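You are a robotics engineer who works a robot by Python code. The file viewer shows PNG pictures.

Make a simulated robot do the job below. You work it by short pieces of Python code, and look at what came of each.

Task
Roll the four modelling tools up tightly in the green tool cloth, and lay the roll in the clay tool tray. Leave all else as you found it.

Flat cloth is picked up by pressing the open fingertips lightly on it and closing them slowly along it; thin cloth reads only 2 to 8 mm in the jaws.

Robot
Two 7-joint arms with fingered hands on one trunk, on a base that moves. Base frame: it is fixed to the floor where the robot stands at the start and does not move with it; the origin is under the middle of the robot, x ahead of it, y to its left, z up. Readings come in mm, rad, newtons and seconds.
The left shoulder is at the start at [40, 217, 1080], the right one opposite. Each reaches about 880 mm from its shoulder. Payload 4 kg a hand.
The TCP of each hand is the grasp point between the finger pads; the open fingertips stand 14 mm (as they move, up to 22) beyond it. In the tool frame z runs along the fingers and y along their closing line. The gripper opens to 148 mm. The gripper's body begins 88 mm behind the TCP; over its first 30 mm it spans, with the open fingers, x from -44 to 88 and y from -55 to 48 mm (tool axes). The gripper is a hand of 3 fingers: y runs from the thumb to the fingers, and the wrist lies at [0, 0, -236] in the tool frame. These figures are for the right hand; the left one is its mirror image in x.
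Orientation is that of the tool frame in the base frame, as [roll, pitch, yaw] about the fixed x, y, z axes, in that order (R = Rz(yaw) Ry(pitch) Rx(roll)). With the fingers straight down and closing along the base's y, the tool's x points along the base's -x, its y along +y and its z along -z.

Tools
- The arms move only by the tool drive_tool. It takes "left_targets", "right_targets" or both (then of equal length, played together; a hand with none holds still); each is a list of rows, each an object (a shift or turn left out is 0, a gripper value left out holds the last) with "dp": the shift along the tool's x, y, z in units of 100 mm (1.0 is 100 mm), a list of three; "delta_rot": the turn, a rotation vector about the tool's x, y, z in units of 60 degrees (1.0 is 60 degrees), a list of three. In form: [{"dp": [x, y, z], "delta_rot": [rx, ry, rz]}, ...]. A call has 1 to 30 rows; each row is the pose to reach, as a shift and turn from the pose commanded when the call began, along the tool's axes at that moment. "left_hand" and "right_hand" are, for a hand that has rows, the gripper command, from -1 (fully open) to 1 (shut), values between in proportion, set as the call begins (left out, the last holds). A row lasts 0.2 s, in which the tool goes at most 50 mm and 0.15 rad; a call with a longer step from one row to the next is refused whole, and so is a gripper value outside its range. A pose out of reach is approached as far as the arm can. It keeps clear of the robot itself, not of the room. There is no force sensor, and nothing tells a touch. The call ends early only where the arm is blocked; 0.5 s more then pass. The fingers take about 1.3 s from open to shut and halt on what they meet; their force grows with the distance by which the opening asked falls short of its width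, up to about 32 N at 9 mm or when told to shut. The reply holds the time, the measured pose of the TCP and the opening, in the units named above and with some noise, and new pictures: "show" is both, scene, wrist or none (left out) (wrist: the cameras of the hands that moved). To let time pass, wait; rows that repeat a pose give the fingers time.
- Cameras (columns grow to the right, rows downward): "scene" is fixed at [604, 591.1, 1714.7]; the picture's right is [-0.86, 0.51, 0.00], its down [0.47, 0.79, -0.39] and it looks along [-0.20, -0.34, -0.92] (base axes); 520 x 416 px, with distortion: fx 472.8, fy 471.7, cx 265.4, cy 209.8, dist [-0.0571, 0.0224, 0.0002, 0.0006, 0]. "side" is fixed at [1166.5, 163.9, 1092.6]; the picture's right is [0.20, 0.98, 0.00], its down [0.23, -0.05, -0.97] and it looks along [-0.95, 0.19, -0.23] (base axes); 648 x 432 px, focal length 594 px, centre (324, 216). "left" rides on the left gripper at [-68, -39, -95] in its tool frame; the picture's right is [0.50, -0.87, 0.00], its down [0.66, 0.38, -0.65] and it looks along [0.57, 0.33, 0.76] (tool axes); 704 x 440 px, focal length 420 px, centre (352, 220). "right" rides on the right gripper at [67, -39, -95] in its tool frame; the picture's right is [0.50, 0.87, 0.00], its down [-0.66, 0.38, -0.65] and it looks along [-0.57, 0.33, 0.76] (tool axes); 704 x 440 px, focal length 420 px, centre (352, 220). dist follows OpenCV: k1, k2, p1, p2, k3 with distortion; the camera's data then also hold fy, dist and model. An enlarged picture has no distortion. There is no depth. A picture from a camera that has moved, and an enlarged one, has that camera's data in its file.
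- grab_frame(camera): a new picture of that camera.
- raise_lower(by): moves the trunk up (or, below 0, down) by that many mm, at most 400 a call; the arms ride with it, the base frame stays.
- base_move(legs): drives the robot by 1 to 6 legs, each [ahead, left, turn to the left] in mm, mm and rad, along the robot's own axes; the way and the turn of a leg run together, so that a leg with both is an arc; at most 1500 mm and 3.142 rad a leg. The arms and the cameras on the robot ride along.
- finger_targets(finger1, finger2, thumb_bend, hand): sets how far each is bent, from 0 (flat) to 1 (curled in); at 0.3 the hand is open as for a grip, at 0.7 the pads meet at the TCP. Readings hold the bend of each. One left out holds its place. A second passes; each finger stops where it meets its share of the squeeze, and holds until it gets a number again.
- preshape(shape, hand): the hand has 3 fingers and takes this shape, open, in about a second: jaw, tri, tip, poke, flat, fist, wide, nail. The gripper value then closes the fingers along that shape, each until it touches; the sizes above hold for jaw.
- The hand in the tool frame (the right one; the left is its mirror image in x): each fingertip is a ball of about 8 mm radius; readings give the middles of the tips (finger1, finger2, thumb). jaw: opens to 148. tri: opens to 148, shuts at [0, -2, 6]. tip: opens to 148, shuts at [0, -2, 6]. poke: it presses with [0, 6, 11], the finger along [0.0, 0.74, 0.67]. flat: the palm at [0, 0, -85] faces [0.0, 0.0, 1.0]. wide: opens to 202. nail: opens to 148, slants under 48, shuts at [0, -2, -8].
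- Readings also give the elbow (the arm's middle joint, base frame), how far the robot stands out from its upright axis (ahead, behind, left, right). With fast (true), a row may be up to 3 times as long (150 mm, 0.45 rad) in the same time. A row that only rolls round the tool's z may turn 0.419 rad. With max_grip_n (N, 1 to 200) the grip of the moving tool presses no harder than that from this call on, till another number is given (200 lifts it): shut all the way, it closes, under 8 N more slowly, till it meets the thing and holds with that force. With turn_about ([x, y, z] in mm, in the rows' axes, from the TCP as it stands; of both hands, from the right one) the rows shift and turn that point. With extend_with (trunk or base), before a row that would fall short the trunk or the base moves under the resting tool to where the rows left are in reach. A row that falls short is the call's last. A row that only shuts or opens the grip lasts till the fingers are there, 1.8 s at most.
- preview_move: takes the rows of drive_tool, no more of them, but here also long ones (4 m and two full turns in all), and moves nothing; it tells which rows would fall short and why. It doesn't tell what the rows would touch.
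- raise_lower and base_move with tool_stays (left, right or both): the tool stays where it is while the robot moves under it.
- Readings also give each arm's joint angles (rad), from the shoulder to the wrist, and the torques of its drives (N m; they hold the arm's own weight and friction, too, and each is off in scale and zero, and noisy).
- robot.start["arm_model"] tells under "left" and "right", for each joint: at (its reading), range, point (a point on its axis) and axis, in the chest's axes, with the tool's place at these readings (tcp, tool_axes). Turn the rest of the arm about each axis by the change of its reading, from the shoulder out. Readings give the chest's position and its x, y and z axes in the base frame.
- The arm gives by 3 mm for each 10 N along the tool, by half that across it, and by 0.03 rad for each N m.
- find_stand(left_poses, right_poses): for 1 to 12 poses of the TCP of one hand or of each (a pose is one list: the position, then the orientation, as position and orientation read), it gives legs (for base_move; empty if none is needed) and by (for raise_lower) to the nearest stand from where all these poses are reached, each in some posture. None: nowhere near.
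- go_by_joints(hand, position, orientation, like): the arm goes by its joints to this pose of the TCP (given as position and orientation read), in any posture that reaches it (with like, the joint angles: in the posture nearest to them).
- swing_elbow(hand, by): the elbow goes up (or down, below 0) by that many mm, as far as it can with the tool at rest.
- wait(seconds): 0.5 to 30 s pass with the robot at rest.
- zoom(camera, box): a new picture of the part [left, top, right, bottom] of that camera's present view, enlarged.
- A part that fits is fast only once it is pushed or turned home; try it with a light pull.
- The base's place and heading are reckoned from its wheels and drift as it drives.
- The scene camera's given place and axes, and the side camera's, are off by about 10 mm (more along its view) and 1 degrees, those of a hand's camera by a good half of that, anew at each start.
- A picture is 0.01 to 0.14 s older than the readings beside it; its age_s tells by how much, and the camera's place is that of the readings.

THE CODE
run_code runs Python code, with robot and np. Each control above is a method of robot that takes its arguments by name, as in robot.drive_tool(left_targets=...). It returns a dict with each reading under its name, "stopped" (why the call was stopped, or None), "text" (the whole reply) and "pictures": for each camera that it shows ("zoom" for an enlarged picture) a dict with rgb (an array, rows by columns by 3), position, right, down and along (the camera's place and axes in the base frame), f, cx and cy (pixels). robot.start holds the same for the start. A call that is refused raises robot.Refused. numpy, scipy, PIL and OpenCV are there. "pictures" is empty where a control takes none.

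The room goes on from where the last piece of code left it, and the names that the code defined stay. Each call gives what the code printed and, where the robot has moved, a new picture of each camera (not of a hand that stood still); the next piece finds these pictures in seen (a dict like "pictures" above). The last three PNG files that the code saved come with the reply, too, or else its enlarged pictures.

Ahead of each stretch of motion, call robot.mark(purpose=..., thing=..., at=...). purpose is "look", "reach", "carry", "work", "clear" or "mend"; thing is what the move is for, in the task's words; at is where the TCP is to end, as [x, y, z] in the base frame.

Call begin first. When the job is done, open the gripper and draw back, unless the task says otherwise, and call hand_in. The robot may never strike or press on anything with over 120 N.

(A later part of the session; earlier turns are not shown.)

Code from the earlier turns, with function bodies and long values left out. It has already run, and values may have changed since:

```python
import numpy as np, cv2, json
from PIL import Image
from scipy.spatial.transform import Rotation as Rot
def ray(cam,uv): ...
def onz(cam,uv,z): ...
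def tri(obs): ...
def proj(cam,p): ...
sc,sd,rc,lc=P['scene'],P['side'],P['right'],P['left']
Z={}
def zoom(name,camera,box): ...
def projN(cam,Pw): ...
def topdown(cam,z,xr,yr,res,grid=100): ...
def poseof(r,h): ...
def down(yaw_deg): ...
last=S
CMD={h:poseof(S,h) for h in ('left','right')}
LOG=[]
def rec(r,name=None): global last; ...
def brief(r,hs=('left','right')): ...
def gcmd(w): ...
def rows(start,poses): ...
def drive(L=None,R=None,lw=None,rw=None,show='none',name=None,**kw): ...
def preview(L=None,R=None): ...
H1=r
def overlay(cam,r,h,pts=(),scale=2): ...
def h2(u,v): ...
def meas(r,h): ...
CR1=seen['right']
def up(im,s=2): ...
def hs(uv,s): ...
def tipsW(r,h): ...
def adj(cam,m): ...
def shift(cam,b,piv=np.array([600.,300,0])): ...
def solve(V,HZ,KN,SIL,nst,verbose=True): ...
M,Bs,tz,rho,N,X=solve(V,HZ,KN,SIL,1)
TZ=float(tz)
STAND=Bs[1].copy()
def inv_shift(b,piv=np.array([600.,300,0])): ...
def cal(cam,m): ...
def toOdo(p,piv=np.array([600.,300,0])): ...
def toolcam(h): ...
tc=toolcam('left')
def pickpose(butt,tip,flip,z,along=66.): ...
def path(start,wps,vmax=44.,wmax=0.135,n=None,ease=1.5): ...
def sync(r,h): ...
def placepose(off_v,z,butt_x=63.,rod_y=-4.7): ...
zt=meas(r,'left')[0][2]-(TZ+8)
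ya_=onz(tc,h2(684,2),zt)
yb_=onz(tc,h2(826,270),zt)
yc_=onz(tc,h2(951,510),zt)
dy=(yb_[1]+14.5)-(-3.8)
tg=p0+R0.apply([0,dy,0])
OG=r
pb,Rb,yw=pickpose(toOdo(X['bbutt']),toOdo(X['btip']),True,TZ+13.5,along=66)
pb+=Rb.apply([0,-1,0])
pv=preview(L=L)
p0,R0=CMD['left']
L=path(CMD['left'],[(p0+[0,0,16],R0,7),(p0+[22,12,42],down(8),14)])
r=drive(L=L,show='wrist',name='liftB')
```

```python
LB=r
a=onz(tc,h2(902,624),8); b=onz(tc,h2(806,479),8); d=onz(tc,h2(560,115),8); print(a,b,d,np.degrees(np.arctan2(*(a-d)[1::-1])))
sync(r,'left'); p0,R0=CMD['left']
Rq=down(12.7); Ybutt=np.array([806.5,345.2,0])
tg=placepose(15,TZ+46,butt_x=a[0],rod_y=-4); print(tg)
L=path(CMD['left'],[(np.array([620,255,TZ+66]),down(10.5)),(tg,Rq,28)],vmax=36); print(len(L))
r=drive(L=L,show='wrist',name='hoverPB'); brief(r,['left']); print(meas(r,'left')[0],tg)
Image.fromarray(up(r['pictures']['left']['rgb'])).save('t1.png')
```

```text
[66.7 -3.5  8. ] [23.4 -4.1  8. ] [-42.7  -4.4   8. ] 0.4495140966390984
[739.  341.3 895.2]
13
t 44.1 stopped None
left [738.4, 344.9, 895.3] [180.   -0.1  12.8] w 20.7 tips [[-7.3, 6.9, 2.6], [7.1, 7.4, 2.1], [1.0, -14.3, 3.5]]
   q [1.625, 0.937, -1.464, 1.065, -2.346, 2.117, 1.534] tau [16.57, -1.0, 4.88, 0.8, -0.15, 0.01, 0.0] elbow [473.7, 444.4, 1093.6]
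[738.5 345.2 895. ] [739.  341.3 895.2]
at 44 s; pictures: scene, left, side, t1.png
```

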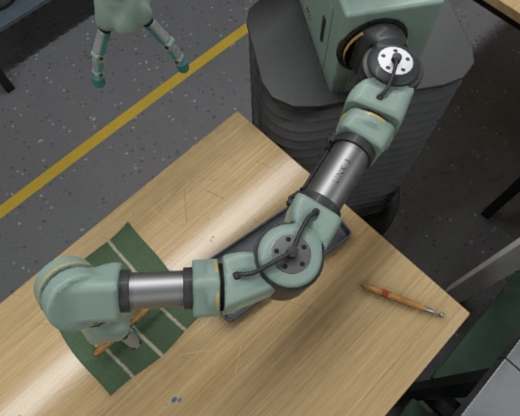

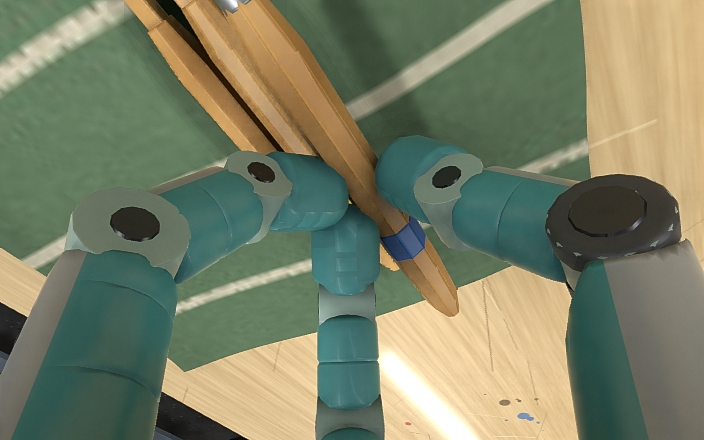

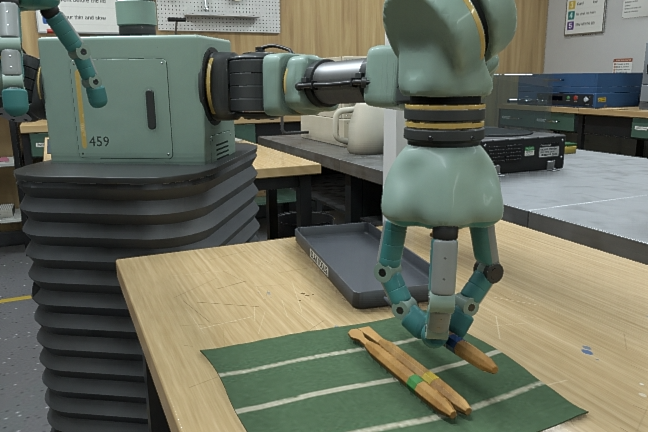

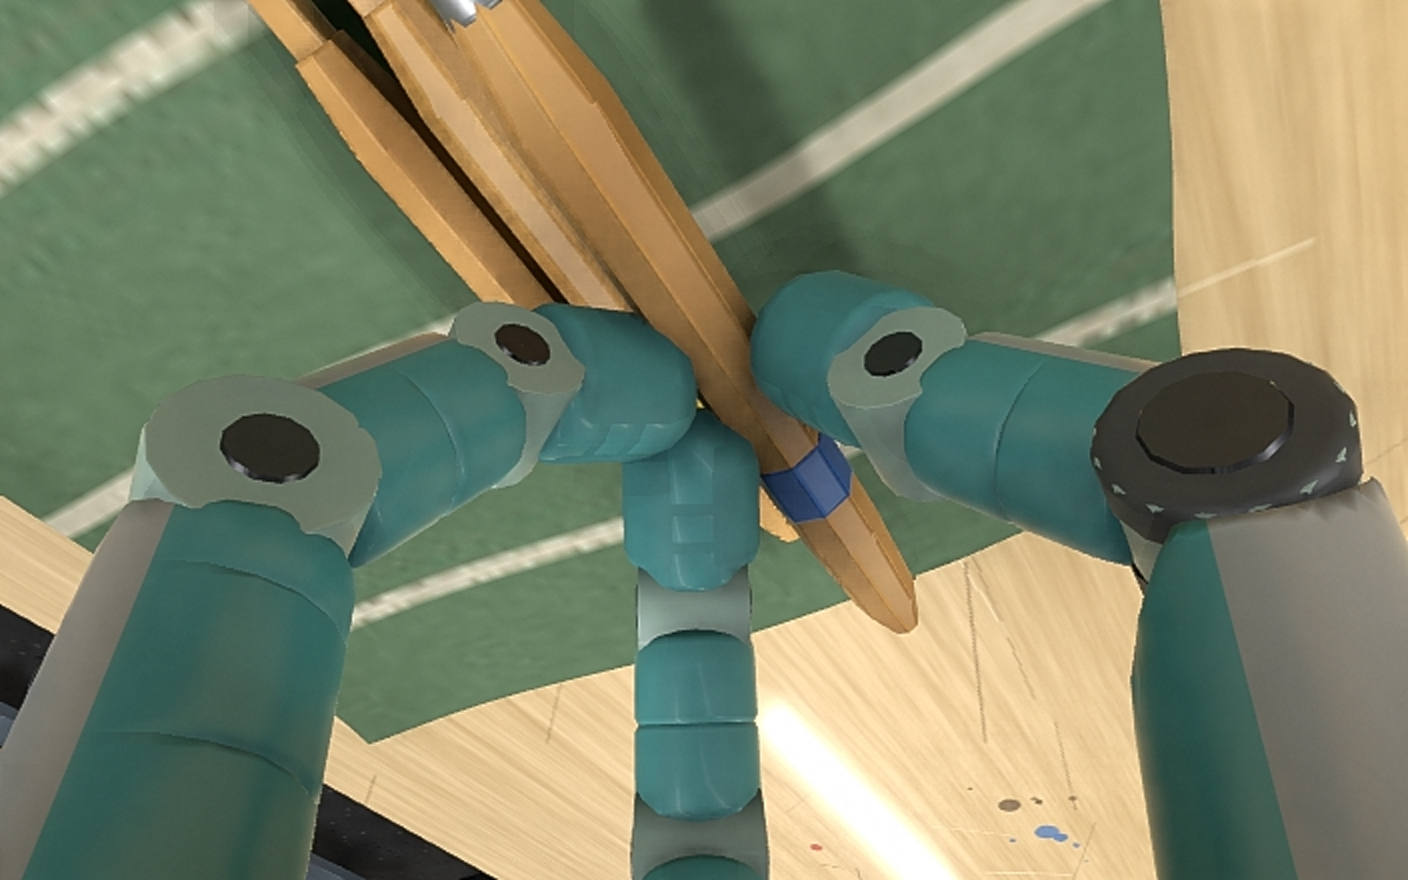

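```python
HPB=r
zt=meas(r,'left')[0][2]-(TZ+8)
print('green neck',onz(tc,h2(320,50),zt),'yellow neck',onz(tc,h2(386,8),zt),'yellow butt',onz(tc,h2(789,534),zt),'green left edge',onz(tc,h2(470,270),zt),'yellow left edge',onz(tc,h2(540,272),zt))
ybt=onz(tc,h2(789,534),zt); ynk=onz(tc,h2(386,8),zt)
sync(r,'left'); p0,R0=CMD['left']
ymid=(ybt[1]+ynk[1])/2
dy=(ymid-14.3)-(-4.1); print('shift along tool y',dy)
assert 0<dy<9
tg=p0+R0.apply([0,dy,0]); tg[2]=878.0
r=drive(L=path(CMD['left'],[(tg+[0,0,8],R0),(tg,R0)],vmax=8),name='placeB'); brief(r,['left'])
robot.mark(purpose='clear',thing='blue modelling tool',at=(tg+[0,0,30]).tolist())
r=drive(L=[CMD['left']],lw=44,show='wrist',name='openB'); brief(r,['left']); OB=r
Image.fromarray(up(r['pictures']['left']['rgb'])).save('t1.png')
zoom('red','scene',[345,255,465,351])
```

```text
green neck [-60.4  29.4  37.8] yellow neck [-59.8  17.3  37.8] yellow butt [63.9 16.2 37.8] green left edge [-22.4  34.1  37.8] yellow left edge [-16.1  24.   37.8]
shift along tool y 6.5543751298628035
t 45.1 stopped None
left [741.7, 338.4, 878.7] [180.   -0.2  12.8] w 20.7 tips [[-7.3, 6.9, 2.6], [7.1, 7.4, 2.1], [1.0, -14.3, 3.5]]
   q [1.585, 0.925, -1.445, 1.066, -2.34, 2.079, 1.569] tau [16.15, -0.31, 4.97, 0.8, 0.0, 0.01, 0.0] elbow [477.8, 438.9, 1086.1]
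t 46.0 stopped None
left [741.7, 338.0, 878.2] [-180.    -0.2   12.8] w 43.6 tips [[-26.1, 14.6, 5.5], [26.2, 14.4, 6.4], [-0.6, -29.8, 7.0]]
   q [1.583, 0.925, -1.445, 1.066, -2.34, 2.079, 1.571] tau [16.92, -0.56, 4.79, 0.51, -0.05, 0.08, -0.07] elbow [475.4, 437.5, 1086.3]
at 46 s; pictures: scene, left, side, t1.png, red.png
```

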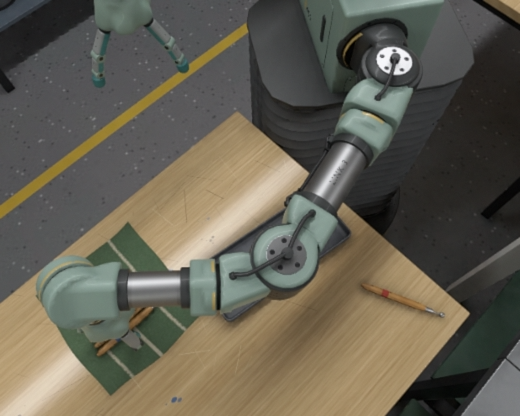

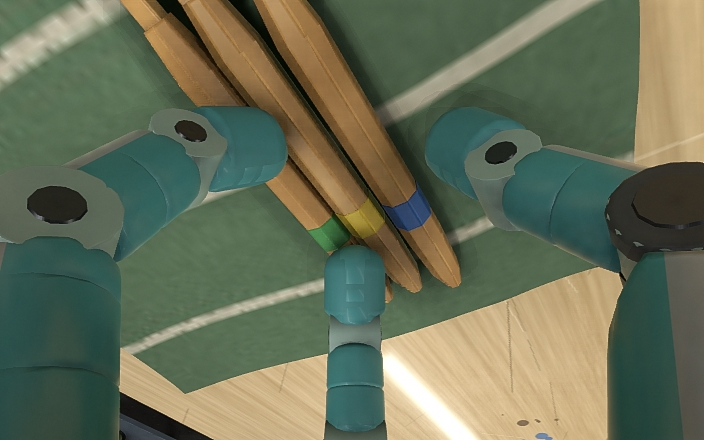

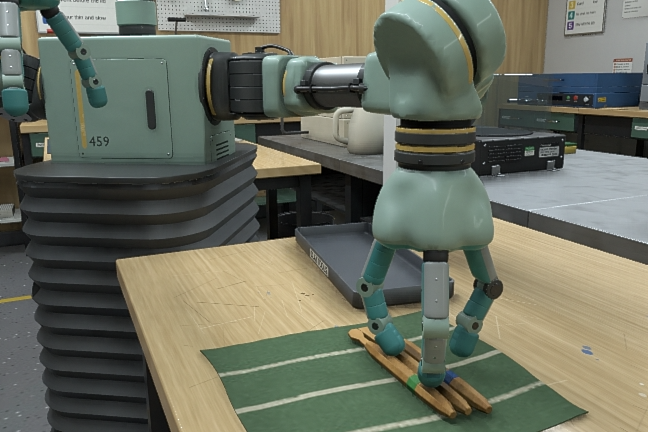

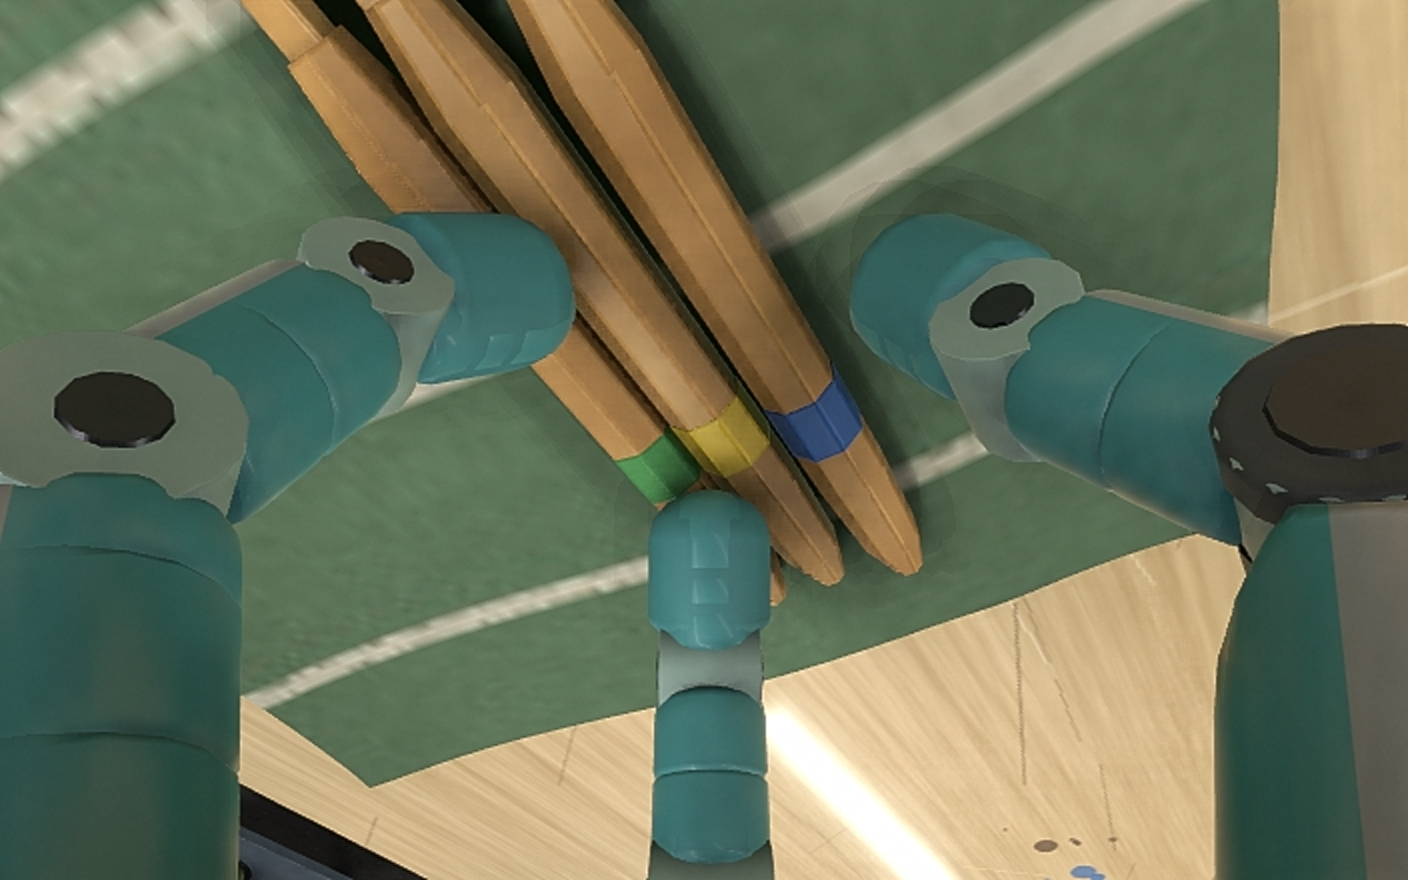

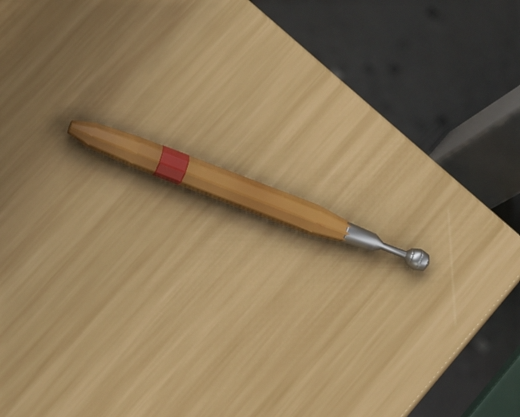

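```python
cz=cal(Z['red'],'scene')
rb2=onz(cz,(70,128),TZ+6.8); rt2=onz(cz,(418,259),TZ+6.8); print(rb2,rt2,np.linalg.norm(rb2-rt2))
def vline(obs):
    A=[];b=[]
    for cam,uv in obs:
        o,d=ray(cam,uv); n=np.array([-d[1],d[0]]); n/=np.linalg.norm(n); A.append(n); b.append(n@o[:2])
    return np.linalg.lstsq(np.array(A),np.array(b),rcond=None)[0]
print('post',vline([(cal(sd,'side'),(399,190)),(adj(lc,M['left']),(468,350))]))
pr,Rr,yw=pickpose(rb2,rt2,True,TZ+13.5,along=70); print(pr,yw)
```

```text
[332.5 500.2 856. ] [239.6 624.  856. ] 154.80647626794234
post [-96.  592.4]
[286.7 553.3 862.7] 306.8731586124186
at 46 s; pictures: none, as the robot has not moved
```

```python
im=np.zeros((600,600,3),np.uint8)
def w2p(x,y): return (int((900-y)*1.0),int((300-x)*1.0))
cs=cal(sd,'side'); cl=adj(lc,M['left']); cc=cal(seen['scene'],'scene'); cz=cal(Z['red'],'scene')
for cam,uvs,col in [(cs,[(383,190),(395,190),(415,190)],(255,0,0)),(cl,[(426,272),(456,254),(464,252)],(0,255,0)),(cz,[(430,155),(519,89),(519,160),(482,200)],(80,80,255))]:
    for uv in uvs:
        o,d=ray(cam,uv); d2=d[:2]/np.linalg.norm(d[:2]); a=o[:2]; b=a+d2*2000
        cv2.line(im,w2p(*a),w2p(*b),col,1)
for x in range(-300,301,100): cv2.line(im,w2p(x,900),w2p(x,300),(70,70,70),1); cv2.putText(im,str(x),w2p(x+3,895),0,.4,(255,255,255))
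for y in range(300,901,100): cv2.line(im,w2p(300,y),w2p(-300,y),(70,70,70),1); cv2.putText(im,str(y),w2p(288,y),0,.4,(255,255,255))
cv2.circle(im,w2p(24.7,602.3),65,(255,255,0),1)
Image.fromarray(im).save('t1.png')
Image.fromarray(up([x for n,x in LOG if n=='atR'][0]['pictures']['left']['rgb'],1)).save('t2.png')
zoom('post','scene',[400,200,520,330])
```

```text
at 46 s; pictures: t1.png, t2.png, post.png
```

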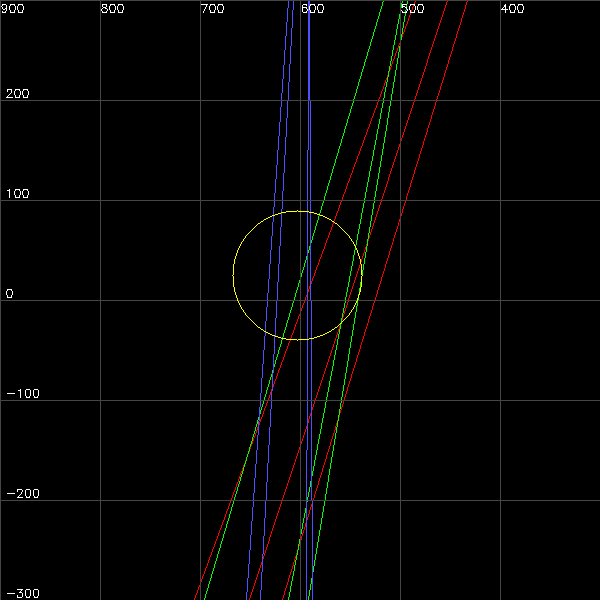

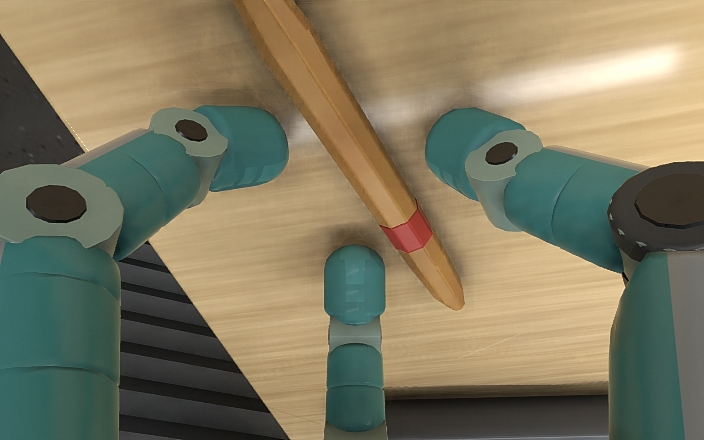

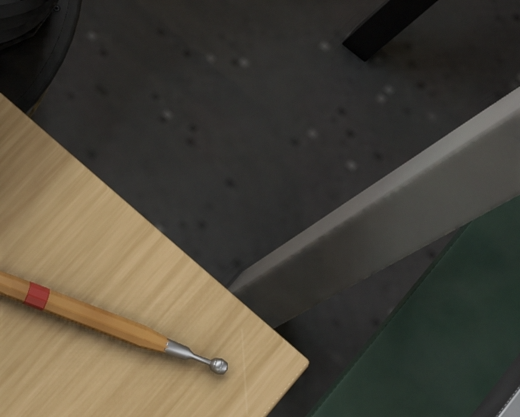

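```python
c=cal(OB['pictures']['left'],'left')
PILE={k:[onz(c,h2(*u),TZ+8) for u in v] for k,v in dict(g=[(316,45),(661,467)],y=[(383,0),(720,437),(829,578)],b=[(566,0),(815,420),(908,567)]).items()}; print(PILE)
sync(OB,'left'); p0,R0=CMD['left']
robot.mark(purpose='reach',thing='red modelling tool',at=pr.tolist())
L=path(CMD['left'],[(p0+[-3,2,24],R0,20),(np.array([640,385,TZ+82]),down(0)),(np.array([380,520,TZ+78]),down(-42)),(pr+[0,0,32],Rr),(pr,Rr,14)]); print(len(L))
r=drive(L=L,show='wrist',name='atR2'); brief(r,['left']); print(meas(r,'left')[0],pr)
Image.fromarray(up(r['pictures']['left']['rgb'])).save('t1.png')
```

```text
{'g': [array([684.6, 304.4, 857.2]), array([764.3, 321.8, 857.2])], 'y': [array([682.6, 315. , 857.2]), array([760.7, 333.8, 857.2]), array([803.6, 344.2, 857.2])], 'b': [array([689.1, 335.8, 857.2]), array([761.9, 350.4, 857.2]), array([805. , 360.1, 857.2])]}
17
t 50.1 stopped None
left [286.4, 551.5, 865.0] [179.9   0.1 -53.1] w 44.4 tips [[-26.1, 14.6, 5.5], [26.2, 14.4, 6.4], [-0.6, -29.8, 7.0]]
   q [1.682, 2.396, -1.491, 2.344, -2.278, 2.162, 0.182] tau [-6.31, -2.46, 4.78, -0.05, -0.11, 0.05, 0.02] elbow [12.1, 599.9, 1052.8]
[285.9 551.3 864.9] [286.7 553.3 862.7]
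at 50 s; pictures: scene, left, side, t1.png
```

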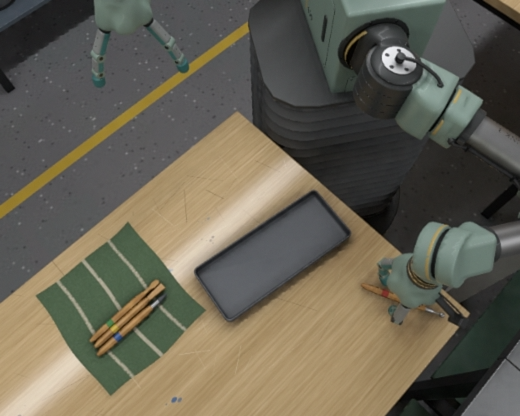

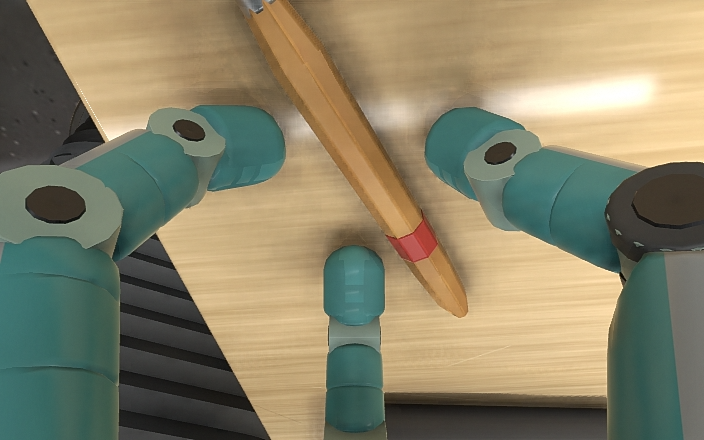

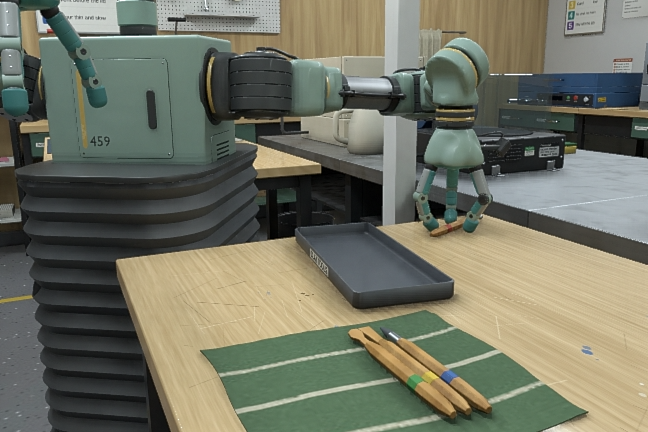

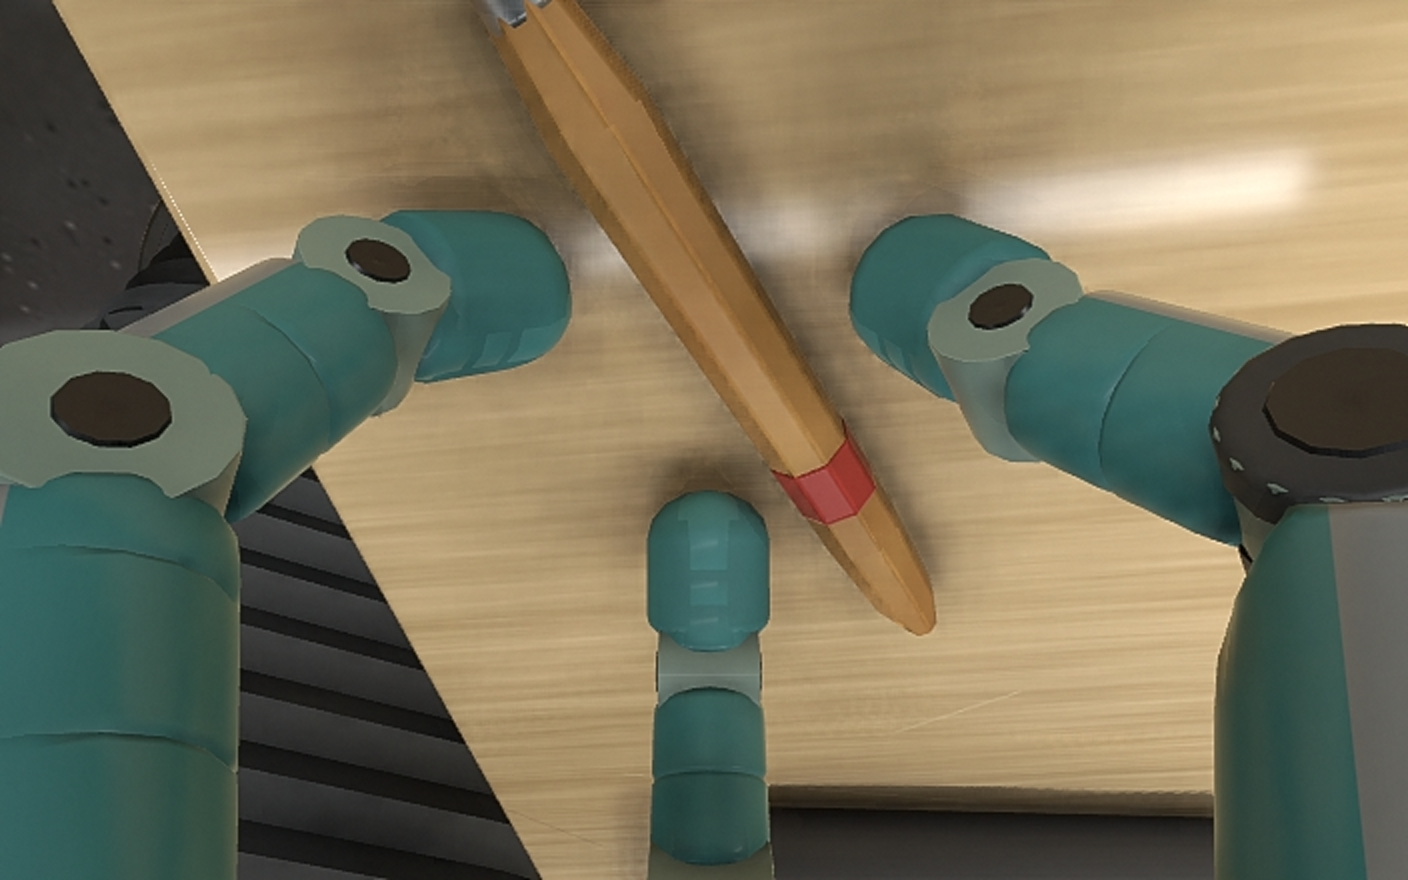

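```python
AR=r
a=onz(tc,h2(922,626),9); b=onz(tc,h2(825,481),9); d=onz(tc,h2(590,125),9); print(a,b,d)
p0,R0=CMD['left']; q=p0+R0.apply([0,b[1]+4.2,0])+[0,0,-1.0]
r=drive(L=[(q,R0)]*4,lw=14,max_grip_n=10,show='none',name='closeR2'); brief(r,['left'])
sync(r,'left'); p0,R0=CMD['left']
robot.mark(purpose='carry',thing='red modelling tool',at=placepose(-6.5,TZ+29).tolist())
L=path(CMD['left'],[(p0+[0,0,16],R0,7),(p0+[14,-8,42],down(-50),14)]); print(len(L))
r=drive(L=L,show='wrist',name='liftR'); brief(r,['left'])
Image.fromarray(up(r['pictures']['left']['rgb'])).save('t1.png')
```

```text
[70.5 -6.3  9. ] [26.2 -6.2  9. ] [-39.8  -6.4   9. ]
t 51.3 stopped None
left [288.0, 553.7, 864.0] [-180.     0.1  -53.1] w 18.1 tips [[-7.3, 6.8, 2.9], [6.8, 6.5, 2.4], [0.3, -14.0, 5.7]]
   q [1.681, 2.393, -1.494, 2.335, -2.278, 2.157, 0.178] tau [-6.06, -1.48, 3.79, 0.0, 0.01, -0.03, -0.08] elbow [12.7, 601.0, 1056.8]
7
t 53.1 stopped None
left [300.9, 545.2, 904.8] [179.9   0.3 -50. ] w 17.8 tips [[-7.3, 6.8, 2.9], [6.8, 6.5, 2.4], [0.3, -14.0, 5.7]]
   q [1.632, 2.321, -1.33, 2.323, -2.231, 2.274, 0.232] tau [-5.81, -1.8, 5.15, -0.71, -0.01, 0.13, 0.0] elbow [37.9, 607.2, 1073.9]
at 53 s; pictures: scene, left, side, t1.png
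```

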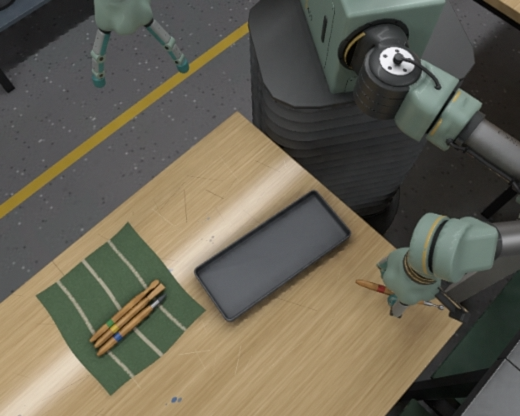

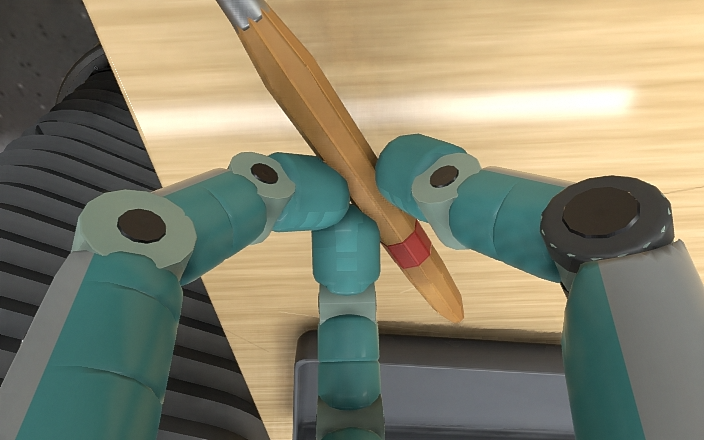

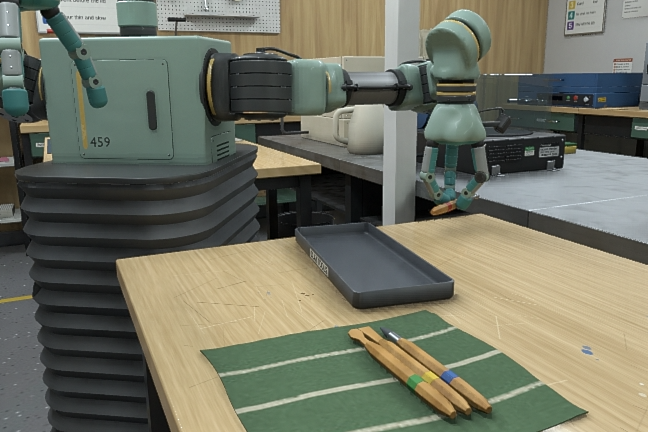

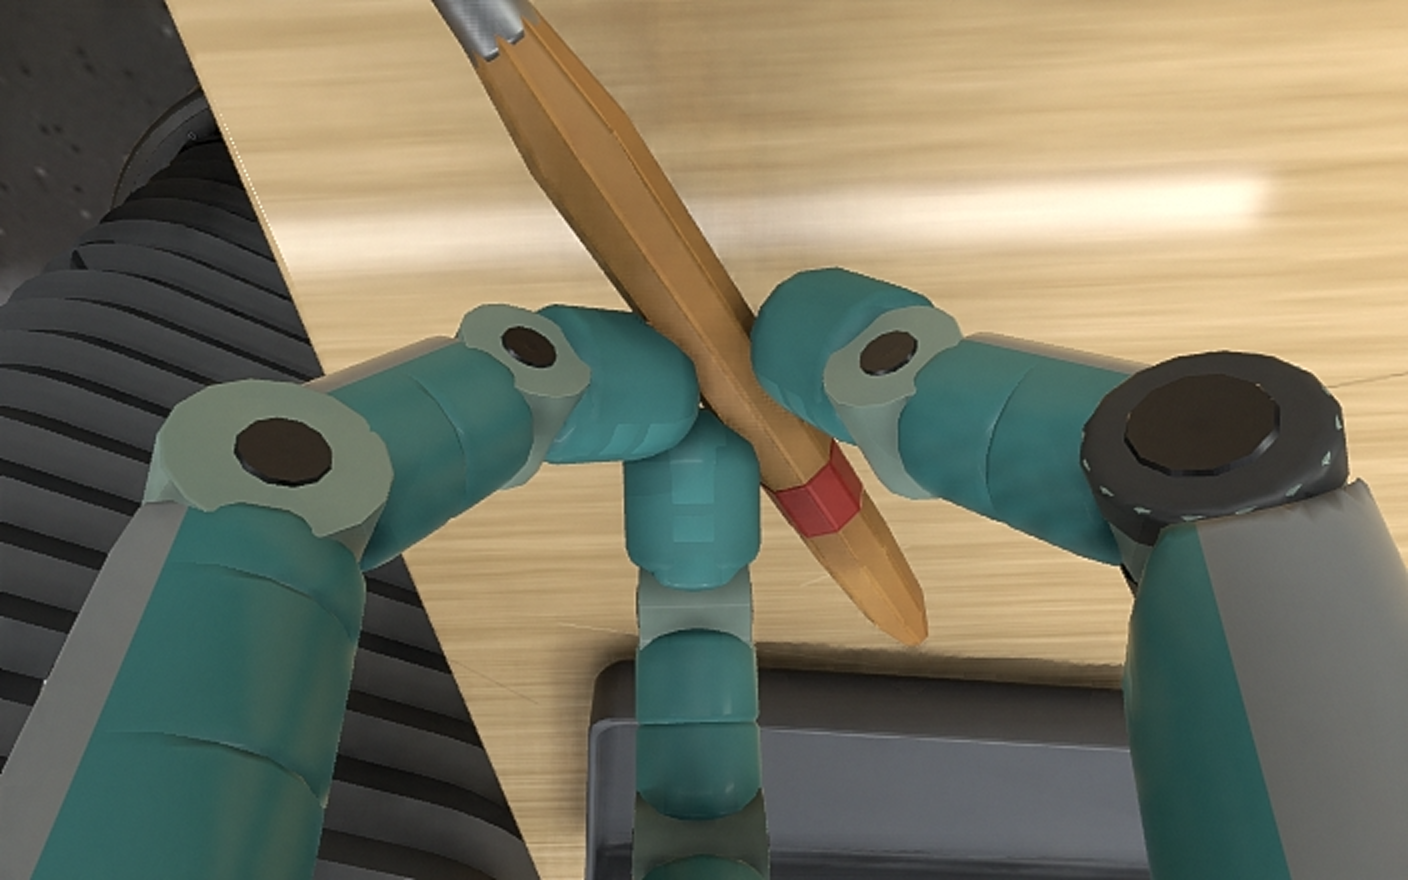

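```python
a=onz(tc,h2(914,638),8.5); b=onz(tc,h2(818,496),8.5); d=onz(tc,h2(577,153),8.5); print(a,b,d)
sync(r,'left'); p0,R0=CMD['left']
Rq=down(13.0); Ybutt=np.array([805.,344.3,0])
tg=placepose(-6.5,TZ+52,butt_x=a[0],rod_y=-4.4); print(tg)
L=path(CMD['left'],[(np.array([400,490,TZ+76]),down(-36)),(np.array([640,365,TZ+76]),down(3)),(tg,Rq,28)],vmax=38); print(len(L))
r=drive(L=L,show='wrist',name='hoverPR2'); brief(r,['left']); print(meas(r,'left')[0],tg)
Image.fromarray(up(r['pictures']['left']['rgb'])).save('t1.png')
```

```text
[72.7 -3.8  8.5] [28.3 -4.   8.5] [-38.   -3.3   8.5]
[736.6 317.3 901.2]
16
t 56.8 stopped None
left [738.3, 316.5, 902.9] [179.8  -0.1  13.2] w 17.8 tips [[-7.3, 6.8, 2.9], [6.8, 6.5, 2.4], [0.3, -14.0, 5.7]]
   q [1.646, 0.899, -1.482, 1.087, -2.33, 2.122, 1.6] tau [16.23, -1.02, 5.1, 0.69, -0.11, -0.02, 0.0] elbow [480.7, 430.1, 1101.9]
[738.3 316.8 902.2] [736.6 317.3 901.2]
at 57 s; pictures: scene, left, side, t1.png
```

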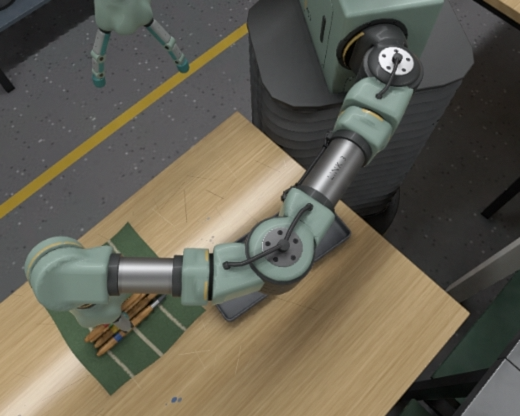

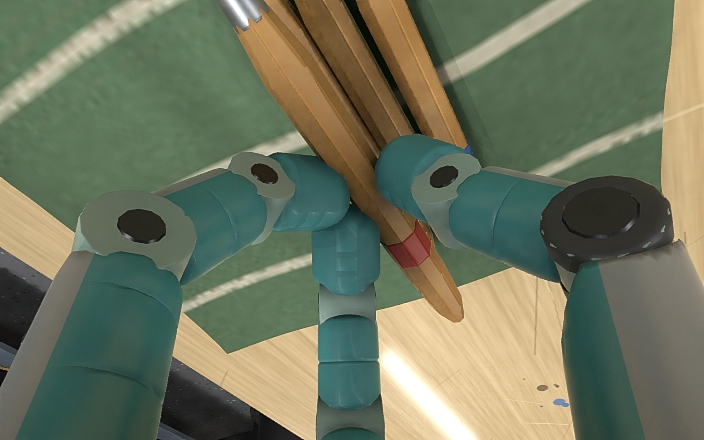

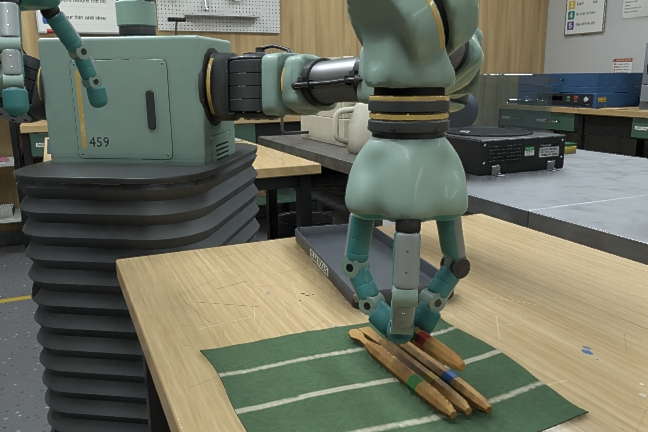

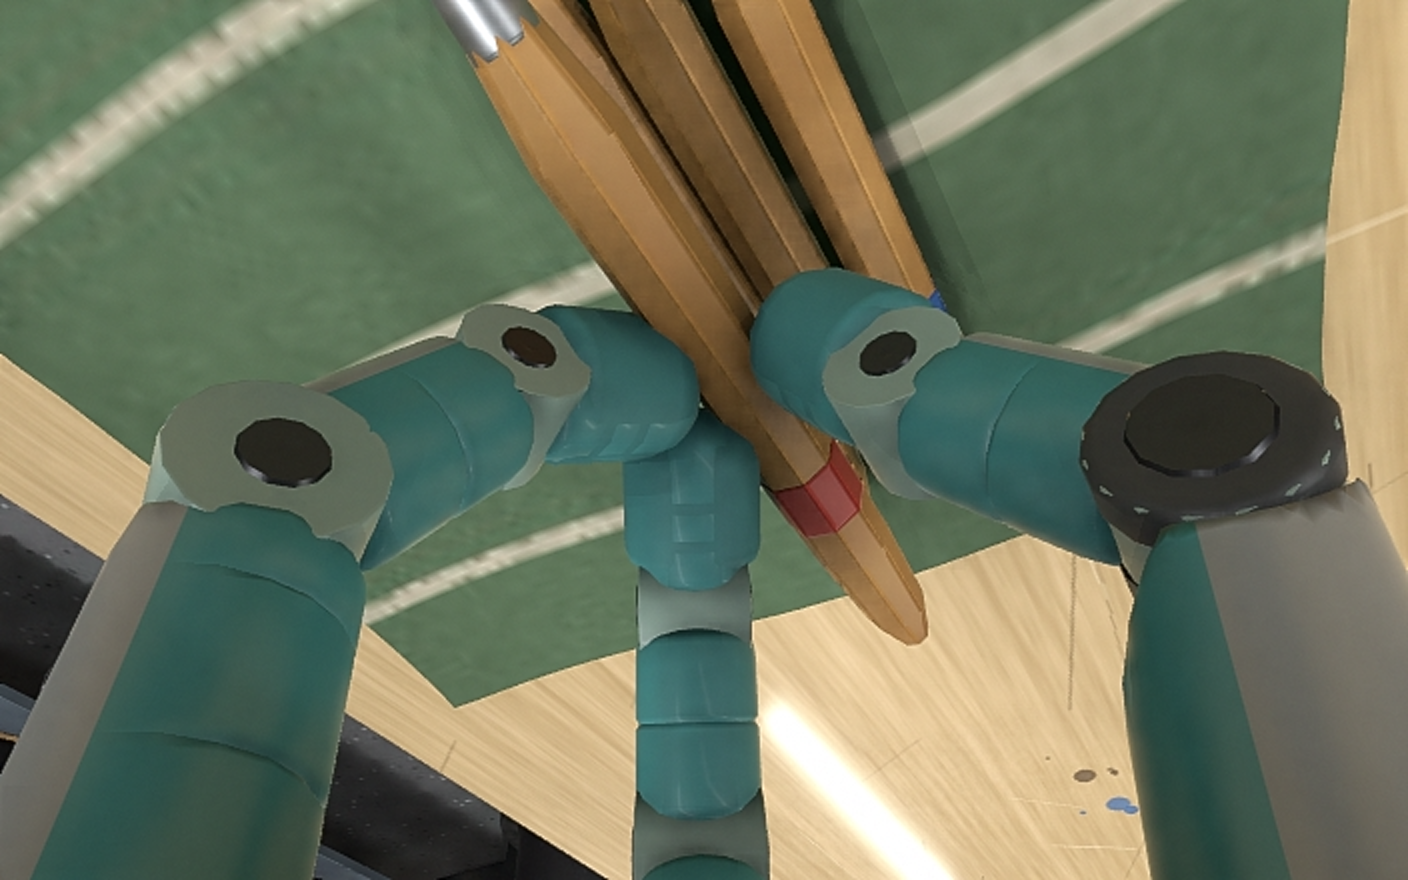

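```python
HPR2=r
zt=meas(r,'left')[0][2]-(TZ+8)
y1=onz(tc,h2(638,2),zt); y2=onz(tc,h2(786,255),zt); b1=onz(tc,h2(765,2),zt); b2=onz(tc,h2(882,265),zt); print(y1,y2,b1,b2)
sync(r,'left'); p0,R0=CMD['left']
dy=((y1[1]+y2[1])/2+6.5)-(-4.0); print(dy); assert abs(dy)<5
tg=p0+R0.apply([0,dy,0]); tg[2]=878.8
r=drive(L=path(CMD['left'],[(tg+[0,0,8],R0,10),(tg,R0,5)]),name='placeR'); brief(r,['left'])
robot.mark(purpose='clear',thing='red modelling tool',at=(tg+[0,0,60]).tolist())
r=drive(L=[CMD['left']],lw=44,show='wrist',name='openR'); brief(r,['left']); OR=r
Image.fromarray(up(r['pictures']['left']['rgb'])).save('t1.png')
zoom('pile','side',[330,310,510,430])
```

```text
[-41.8 -11.9  45.1] [  5.7 -12.4  45.1] [-32.6 -27.9  45.1] [ 16.1 -26.4  45.1]
-1.6494578324813105
t 58.2 stopped None
left [738.9, 319.9, 877.9] [179.8  -0.2  13.2] w 17.8 tips [[-7.3, 6.8, 2.9], [6.8, 6.5, 2.4], [0.3, -14.0, 5.7]]
   q [1.59, 0.908, -1.459, 1.1, -2.321, 2.07, 1.632] tau [16.44, -0.63, 5.14, 0.36, 0.01, 0.01, 0.02] elbow [480.9, 431.8, 1085.3]
t 59.2 stopped None
left [739.0, 319.7, 878.1] [179.8  -0.2  13.2] w 45.1 tips [[-25.9, 15.3, 6.0], [26.7, 15.3, 5.9], [-0.3, -30.2, 6.0]]
   q [1.59, 0.908, -1.459, 1.098, -2.321, 2.07, 1.63] tau [16.7, -0.96, 4.82, 0.45, -0.05, 0.08, -0.04] elbow [478.5, 432.1, 1089.2]
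at 60 s; pictures: scene, left, side, t1.png, pile.png
```

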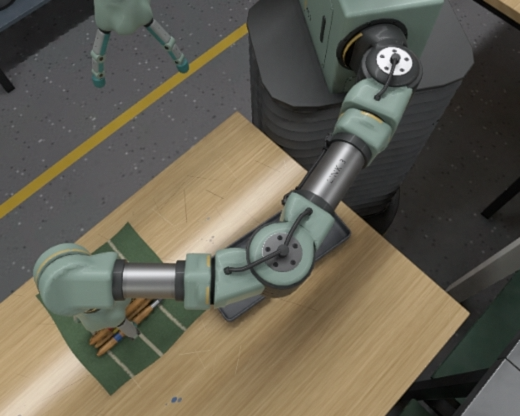

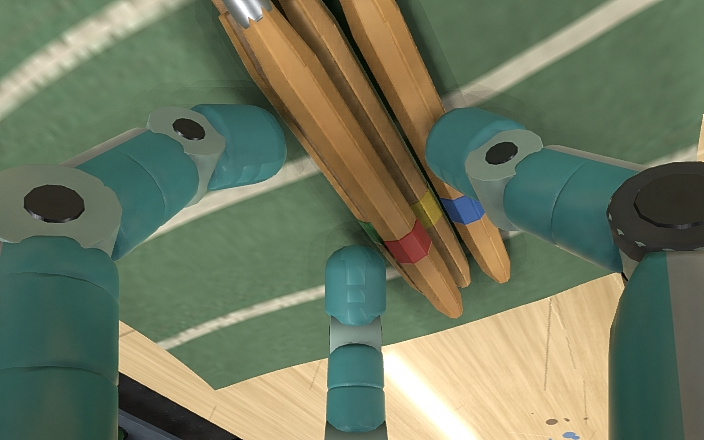

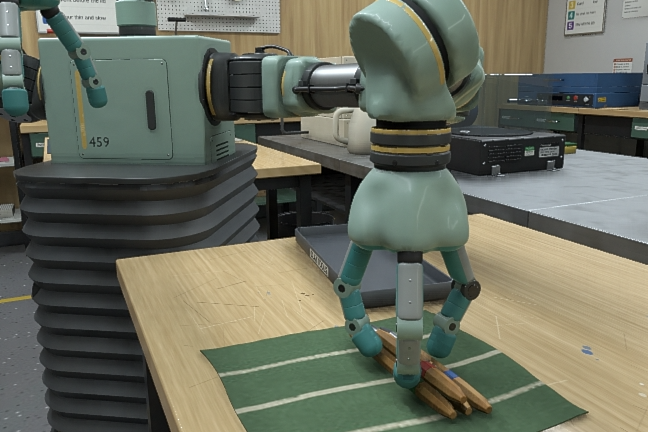

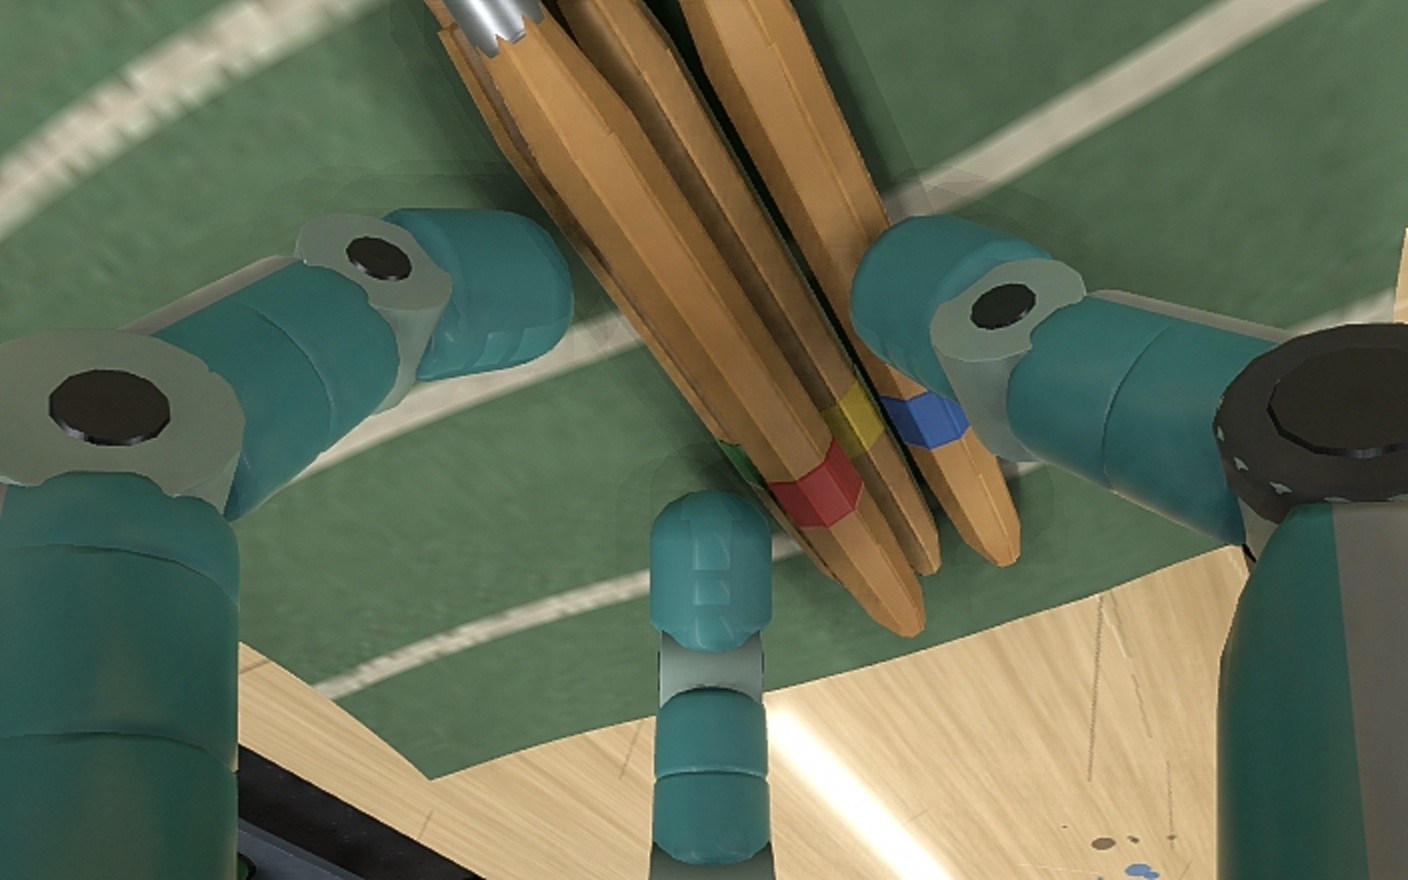

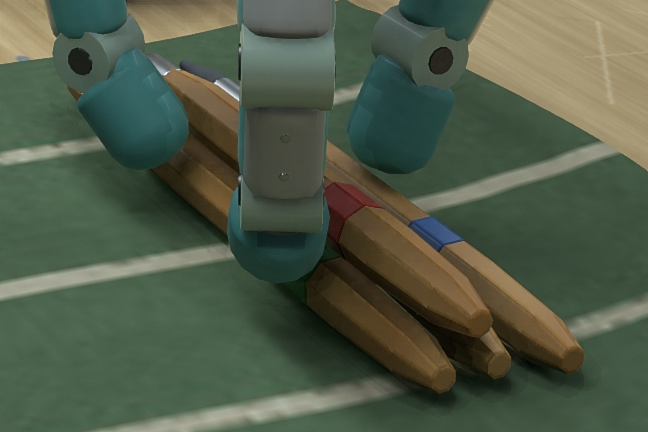

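```python
THW=12.5; U=np.array([np.cos(np.radians(THW)),np.sin(np.radians(THW)),0]); Vv=np.array([-U[1],U[0],0]); O=np.array([732.,327.5,0])
def W(u,v,h): return O+u*U+v*Vv+np.array([0,0,TZ+h])
def toW(p): d=np.array(p)-O; return np.array([d@U,d@Vv,d[2]-TZ])
def HR(tilt=0.,yaw=0.,lean=0.):
    """hand down, thumb on the far (+v) side; tilt>0: wrist toward the robot; lean>0: wrist toward +u"""
    return Rot.from_rotvec(Vv*np.radians(lean))*Rot.from_rotvec(U*np.radians(tilt))*down(THW+yaw)
print(HR(30).apply([0,0,-1])@Vv, HR(0,0,10).apply([0,0,-1])@U)
for k in 'A B C D s1l s2l s3l s1r s2r s3r c1 c2'.split(): print(k,toW(toOdo(X[k])))
cs=cal(sd,'side'); cc=cal(H1['pictures']['scene'],'scene'); crr=shift(cal(rc,'right'),inv_shift(STAND))
for k,o in dict(t_nr=[(cc,hs((584,813),3)),(cs,hs((711,584),2)),(crr,hs((981,542),2))],t_nl=[(cc,hs((686,964),3)),(cs,hs((908,560),2)),(crr,hs((1146,601),2))],t_fr=[(cc,hs((945,572),3)),(cs,hs((591,456),2))],t_fl=[(cc,hs((1053,702),3)),(cs,hs((740,445),2))]).items():
    p,e=tri(o); print(k,p,toW(p),np.round(e,1))
bx,by,bh=last['robot x, y, heading']
stand=O-470*Vv; hd=np.radians(THW+90); print(stand,bx,by,bh)
def asnow(p,R):
    Rz=Rot.from_euler('z',bh-hd); q=Rz.apply(np.array(p)-stand)+[bx,by,0]; return [float(v) for v in list(q)+list((Rz*R).as_euler('xyz'))]
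Lp=[asnow(W(-77,88,15),HR(10)),asnow(W(-61,-30,20),HR(45)),asnow(W(-85,-130,15),HR(0,-30)),asnow(W(-85,60,16),HR(-15,-30)),asnow(W(12,-5,16),HR(-20)),asnow(W(-270,91,22),HR(25,-7))]
Rp_=[asnow(W(77,88,15),HR(10)),asnow(W(61,-30,20),HR(45)),asnow(W(85,-130,15),HR(0,30)),asnow(W(85,60,16),HR(-15,30))]
print(robot.find_stand(left_poses=Lp,right_poses=Rp_)['text'])
print('side camera in the right picture at',proj(CR1,sd['position']), 'bin at',onz(CR1,h2(400,645),0),toW(onz(CR1,h2(400,645),0)),'bench leg',toW(onz(CR1,h2(118,505),0)),toW(onz(sc,(12,90),0)),'table leg',toW(onz(CR1,h2(798,340),0)))
```

```text
-0.5 0.17364817766693036
A [-118.7 -150.2    1.6]
B [-113.2   88.7    1.3]
C [103.   85.6   1.8]
D [  99.5 -153.1    1. ]
s1l [-63.5  89.7   1.7]
s2l [-3.8 94.9  1.1]
s3l [55.8 87.5  1.6]
s1r [ -66.3 -145.9    1.4]
s2r [  -7.2 -148.1    1.6]
s3r [  54.  -147.6    1.1]
c1 [-452.8 -193.5   -0. ]
c2 [-458.7  431.4   -0. ]
t_nr [584.6 318.  870.5] [-145.9   22.6   21.3] [0.9 1.1 0.4]
t_nl [576.4 431.7 871.1] [-129.4  135.4   21.9] [1.  0.9 0.8]
t_fr [302.3 297.2 871.1] [-426.1   63.4   21.9] [1.3 1.3]
t_fl [296.4 412.4 872.4] [-406.8  177.2   23.2] [1.3 1.3]
[ 833.7 -131.4    0. ] 43.0 73.1 -0.346
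legs: []
by: 100.0
side camera in the right picture at [390.1 620.2] bin at [2143.7 -427.8    0. ] [ 1214.7 -1043.   -849.2] bench leg [  739.1 -1471.4  -849.2] [ -130.6 -1465.4  -849.2] table leg [ 400.9 -148.9 -849.2]
at 60 s; pictures: scene, side
```

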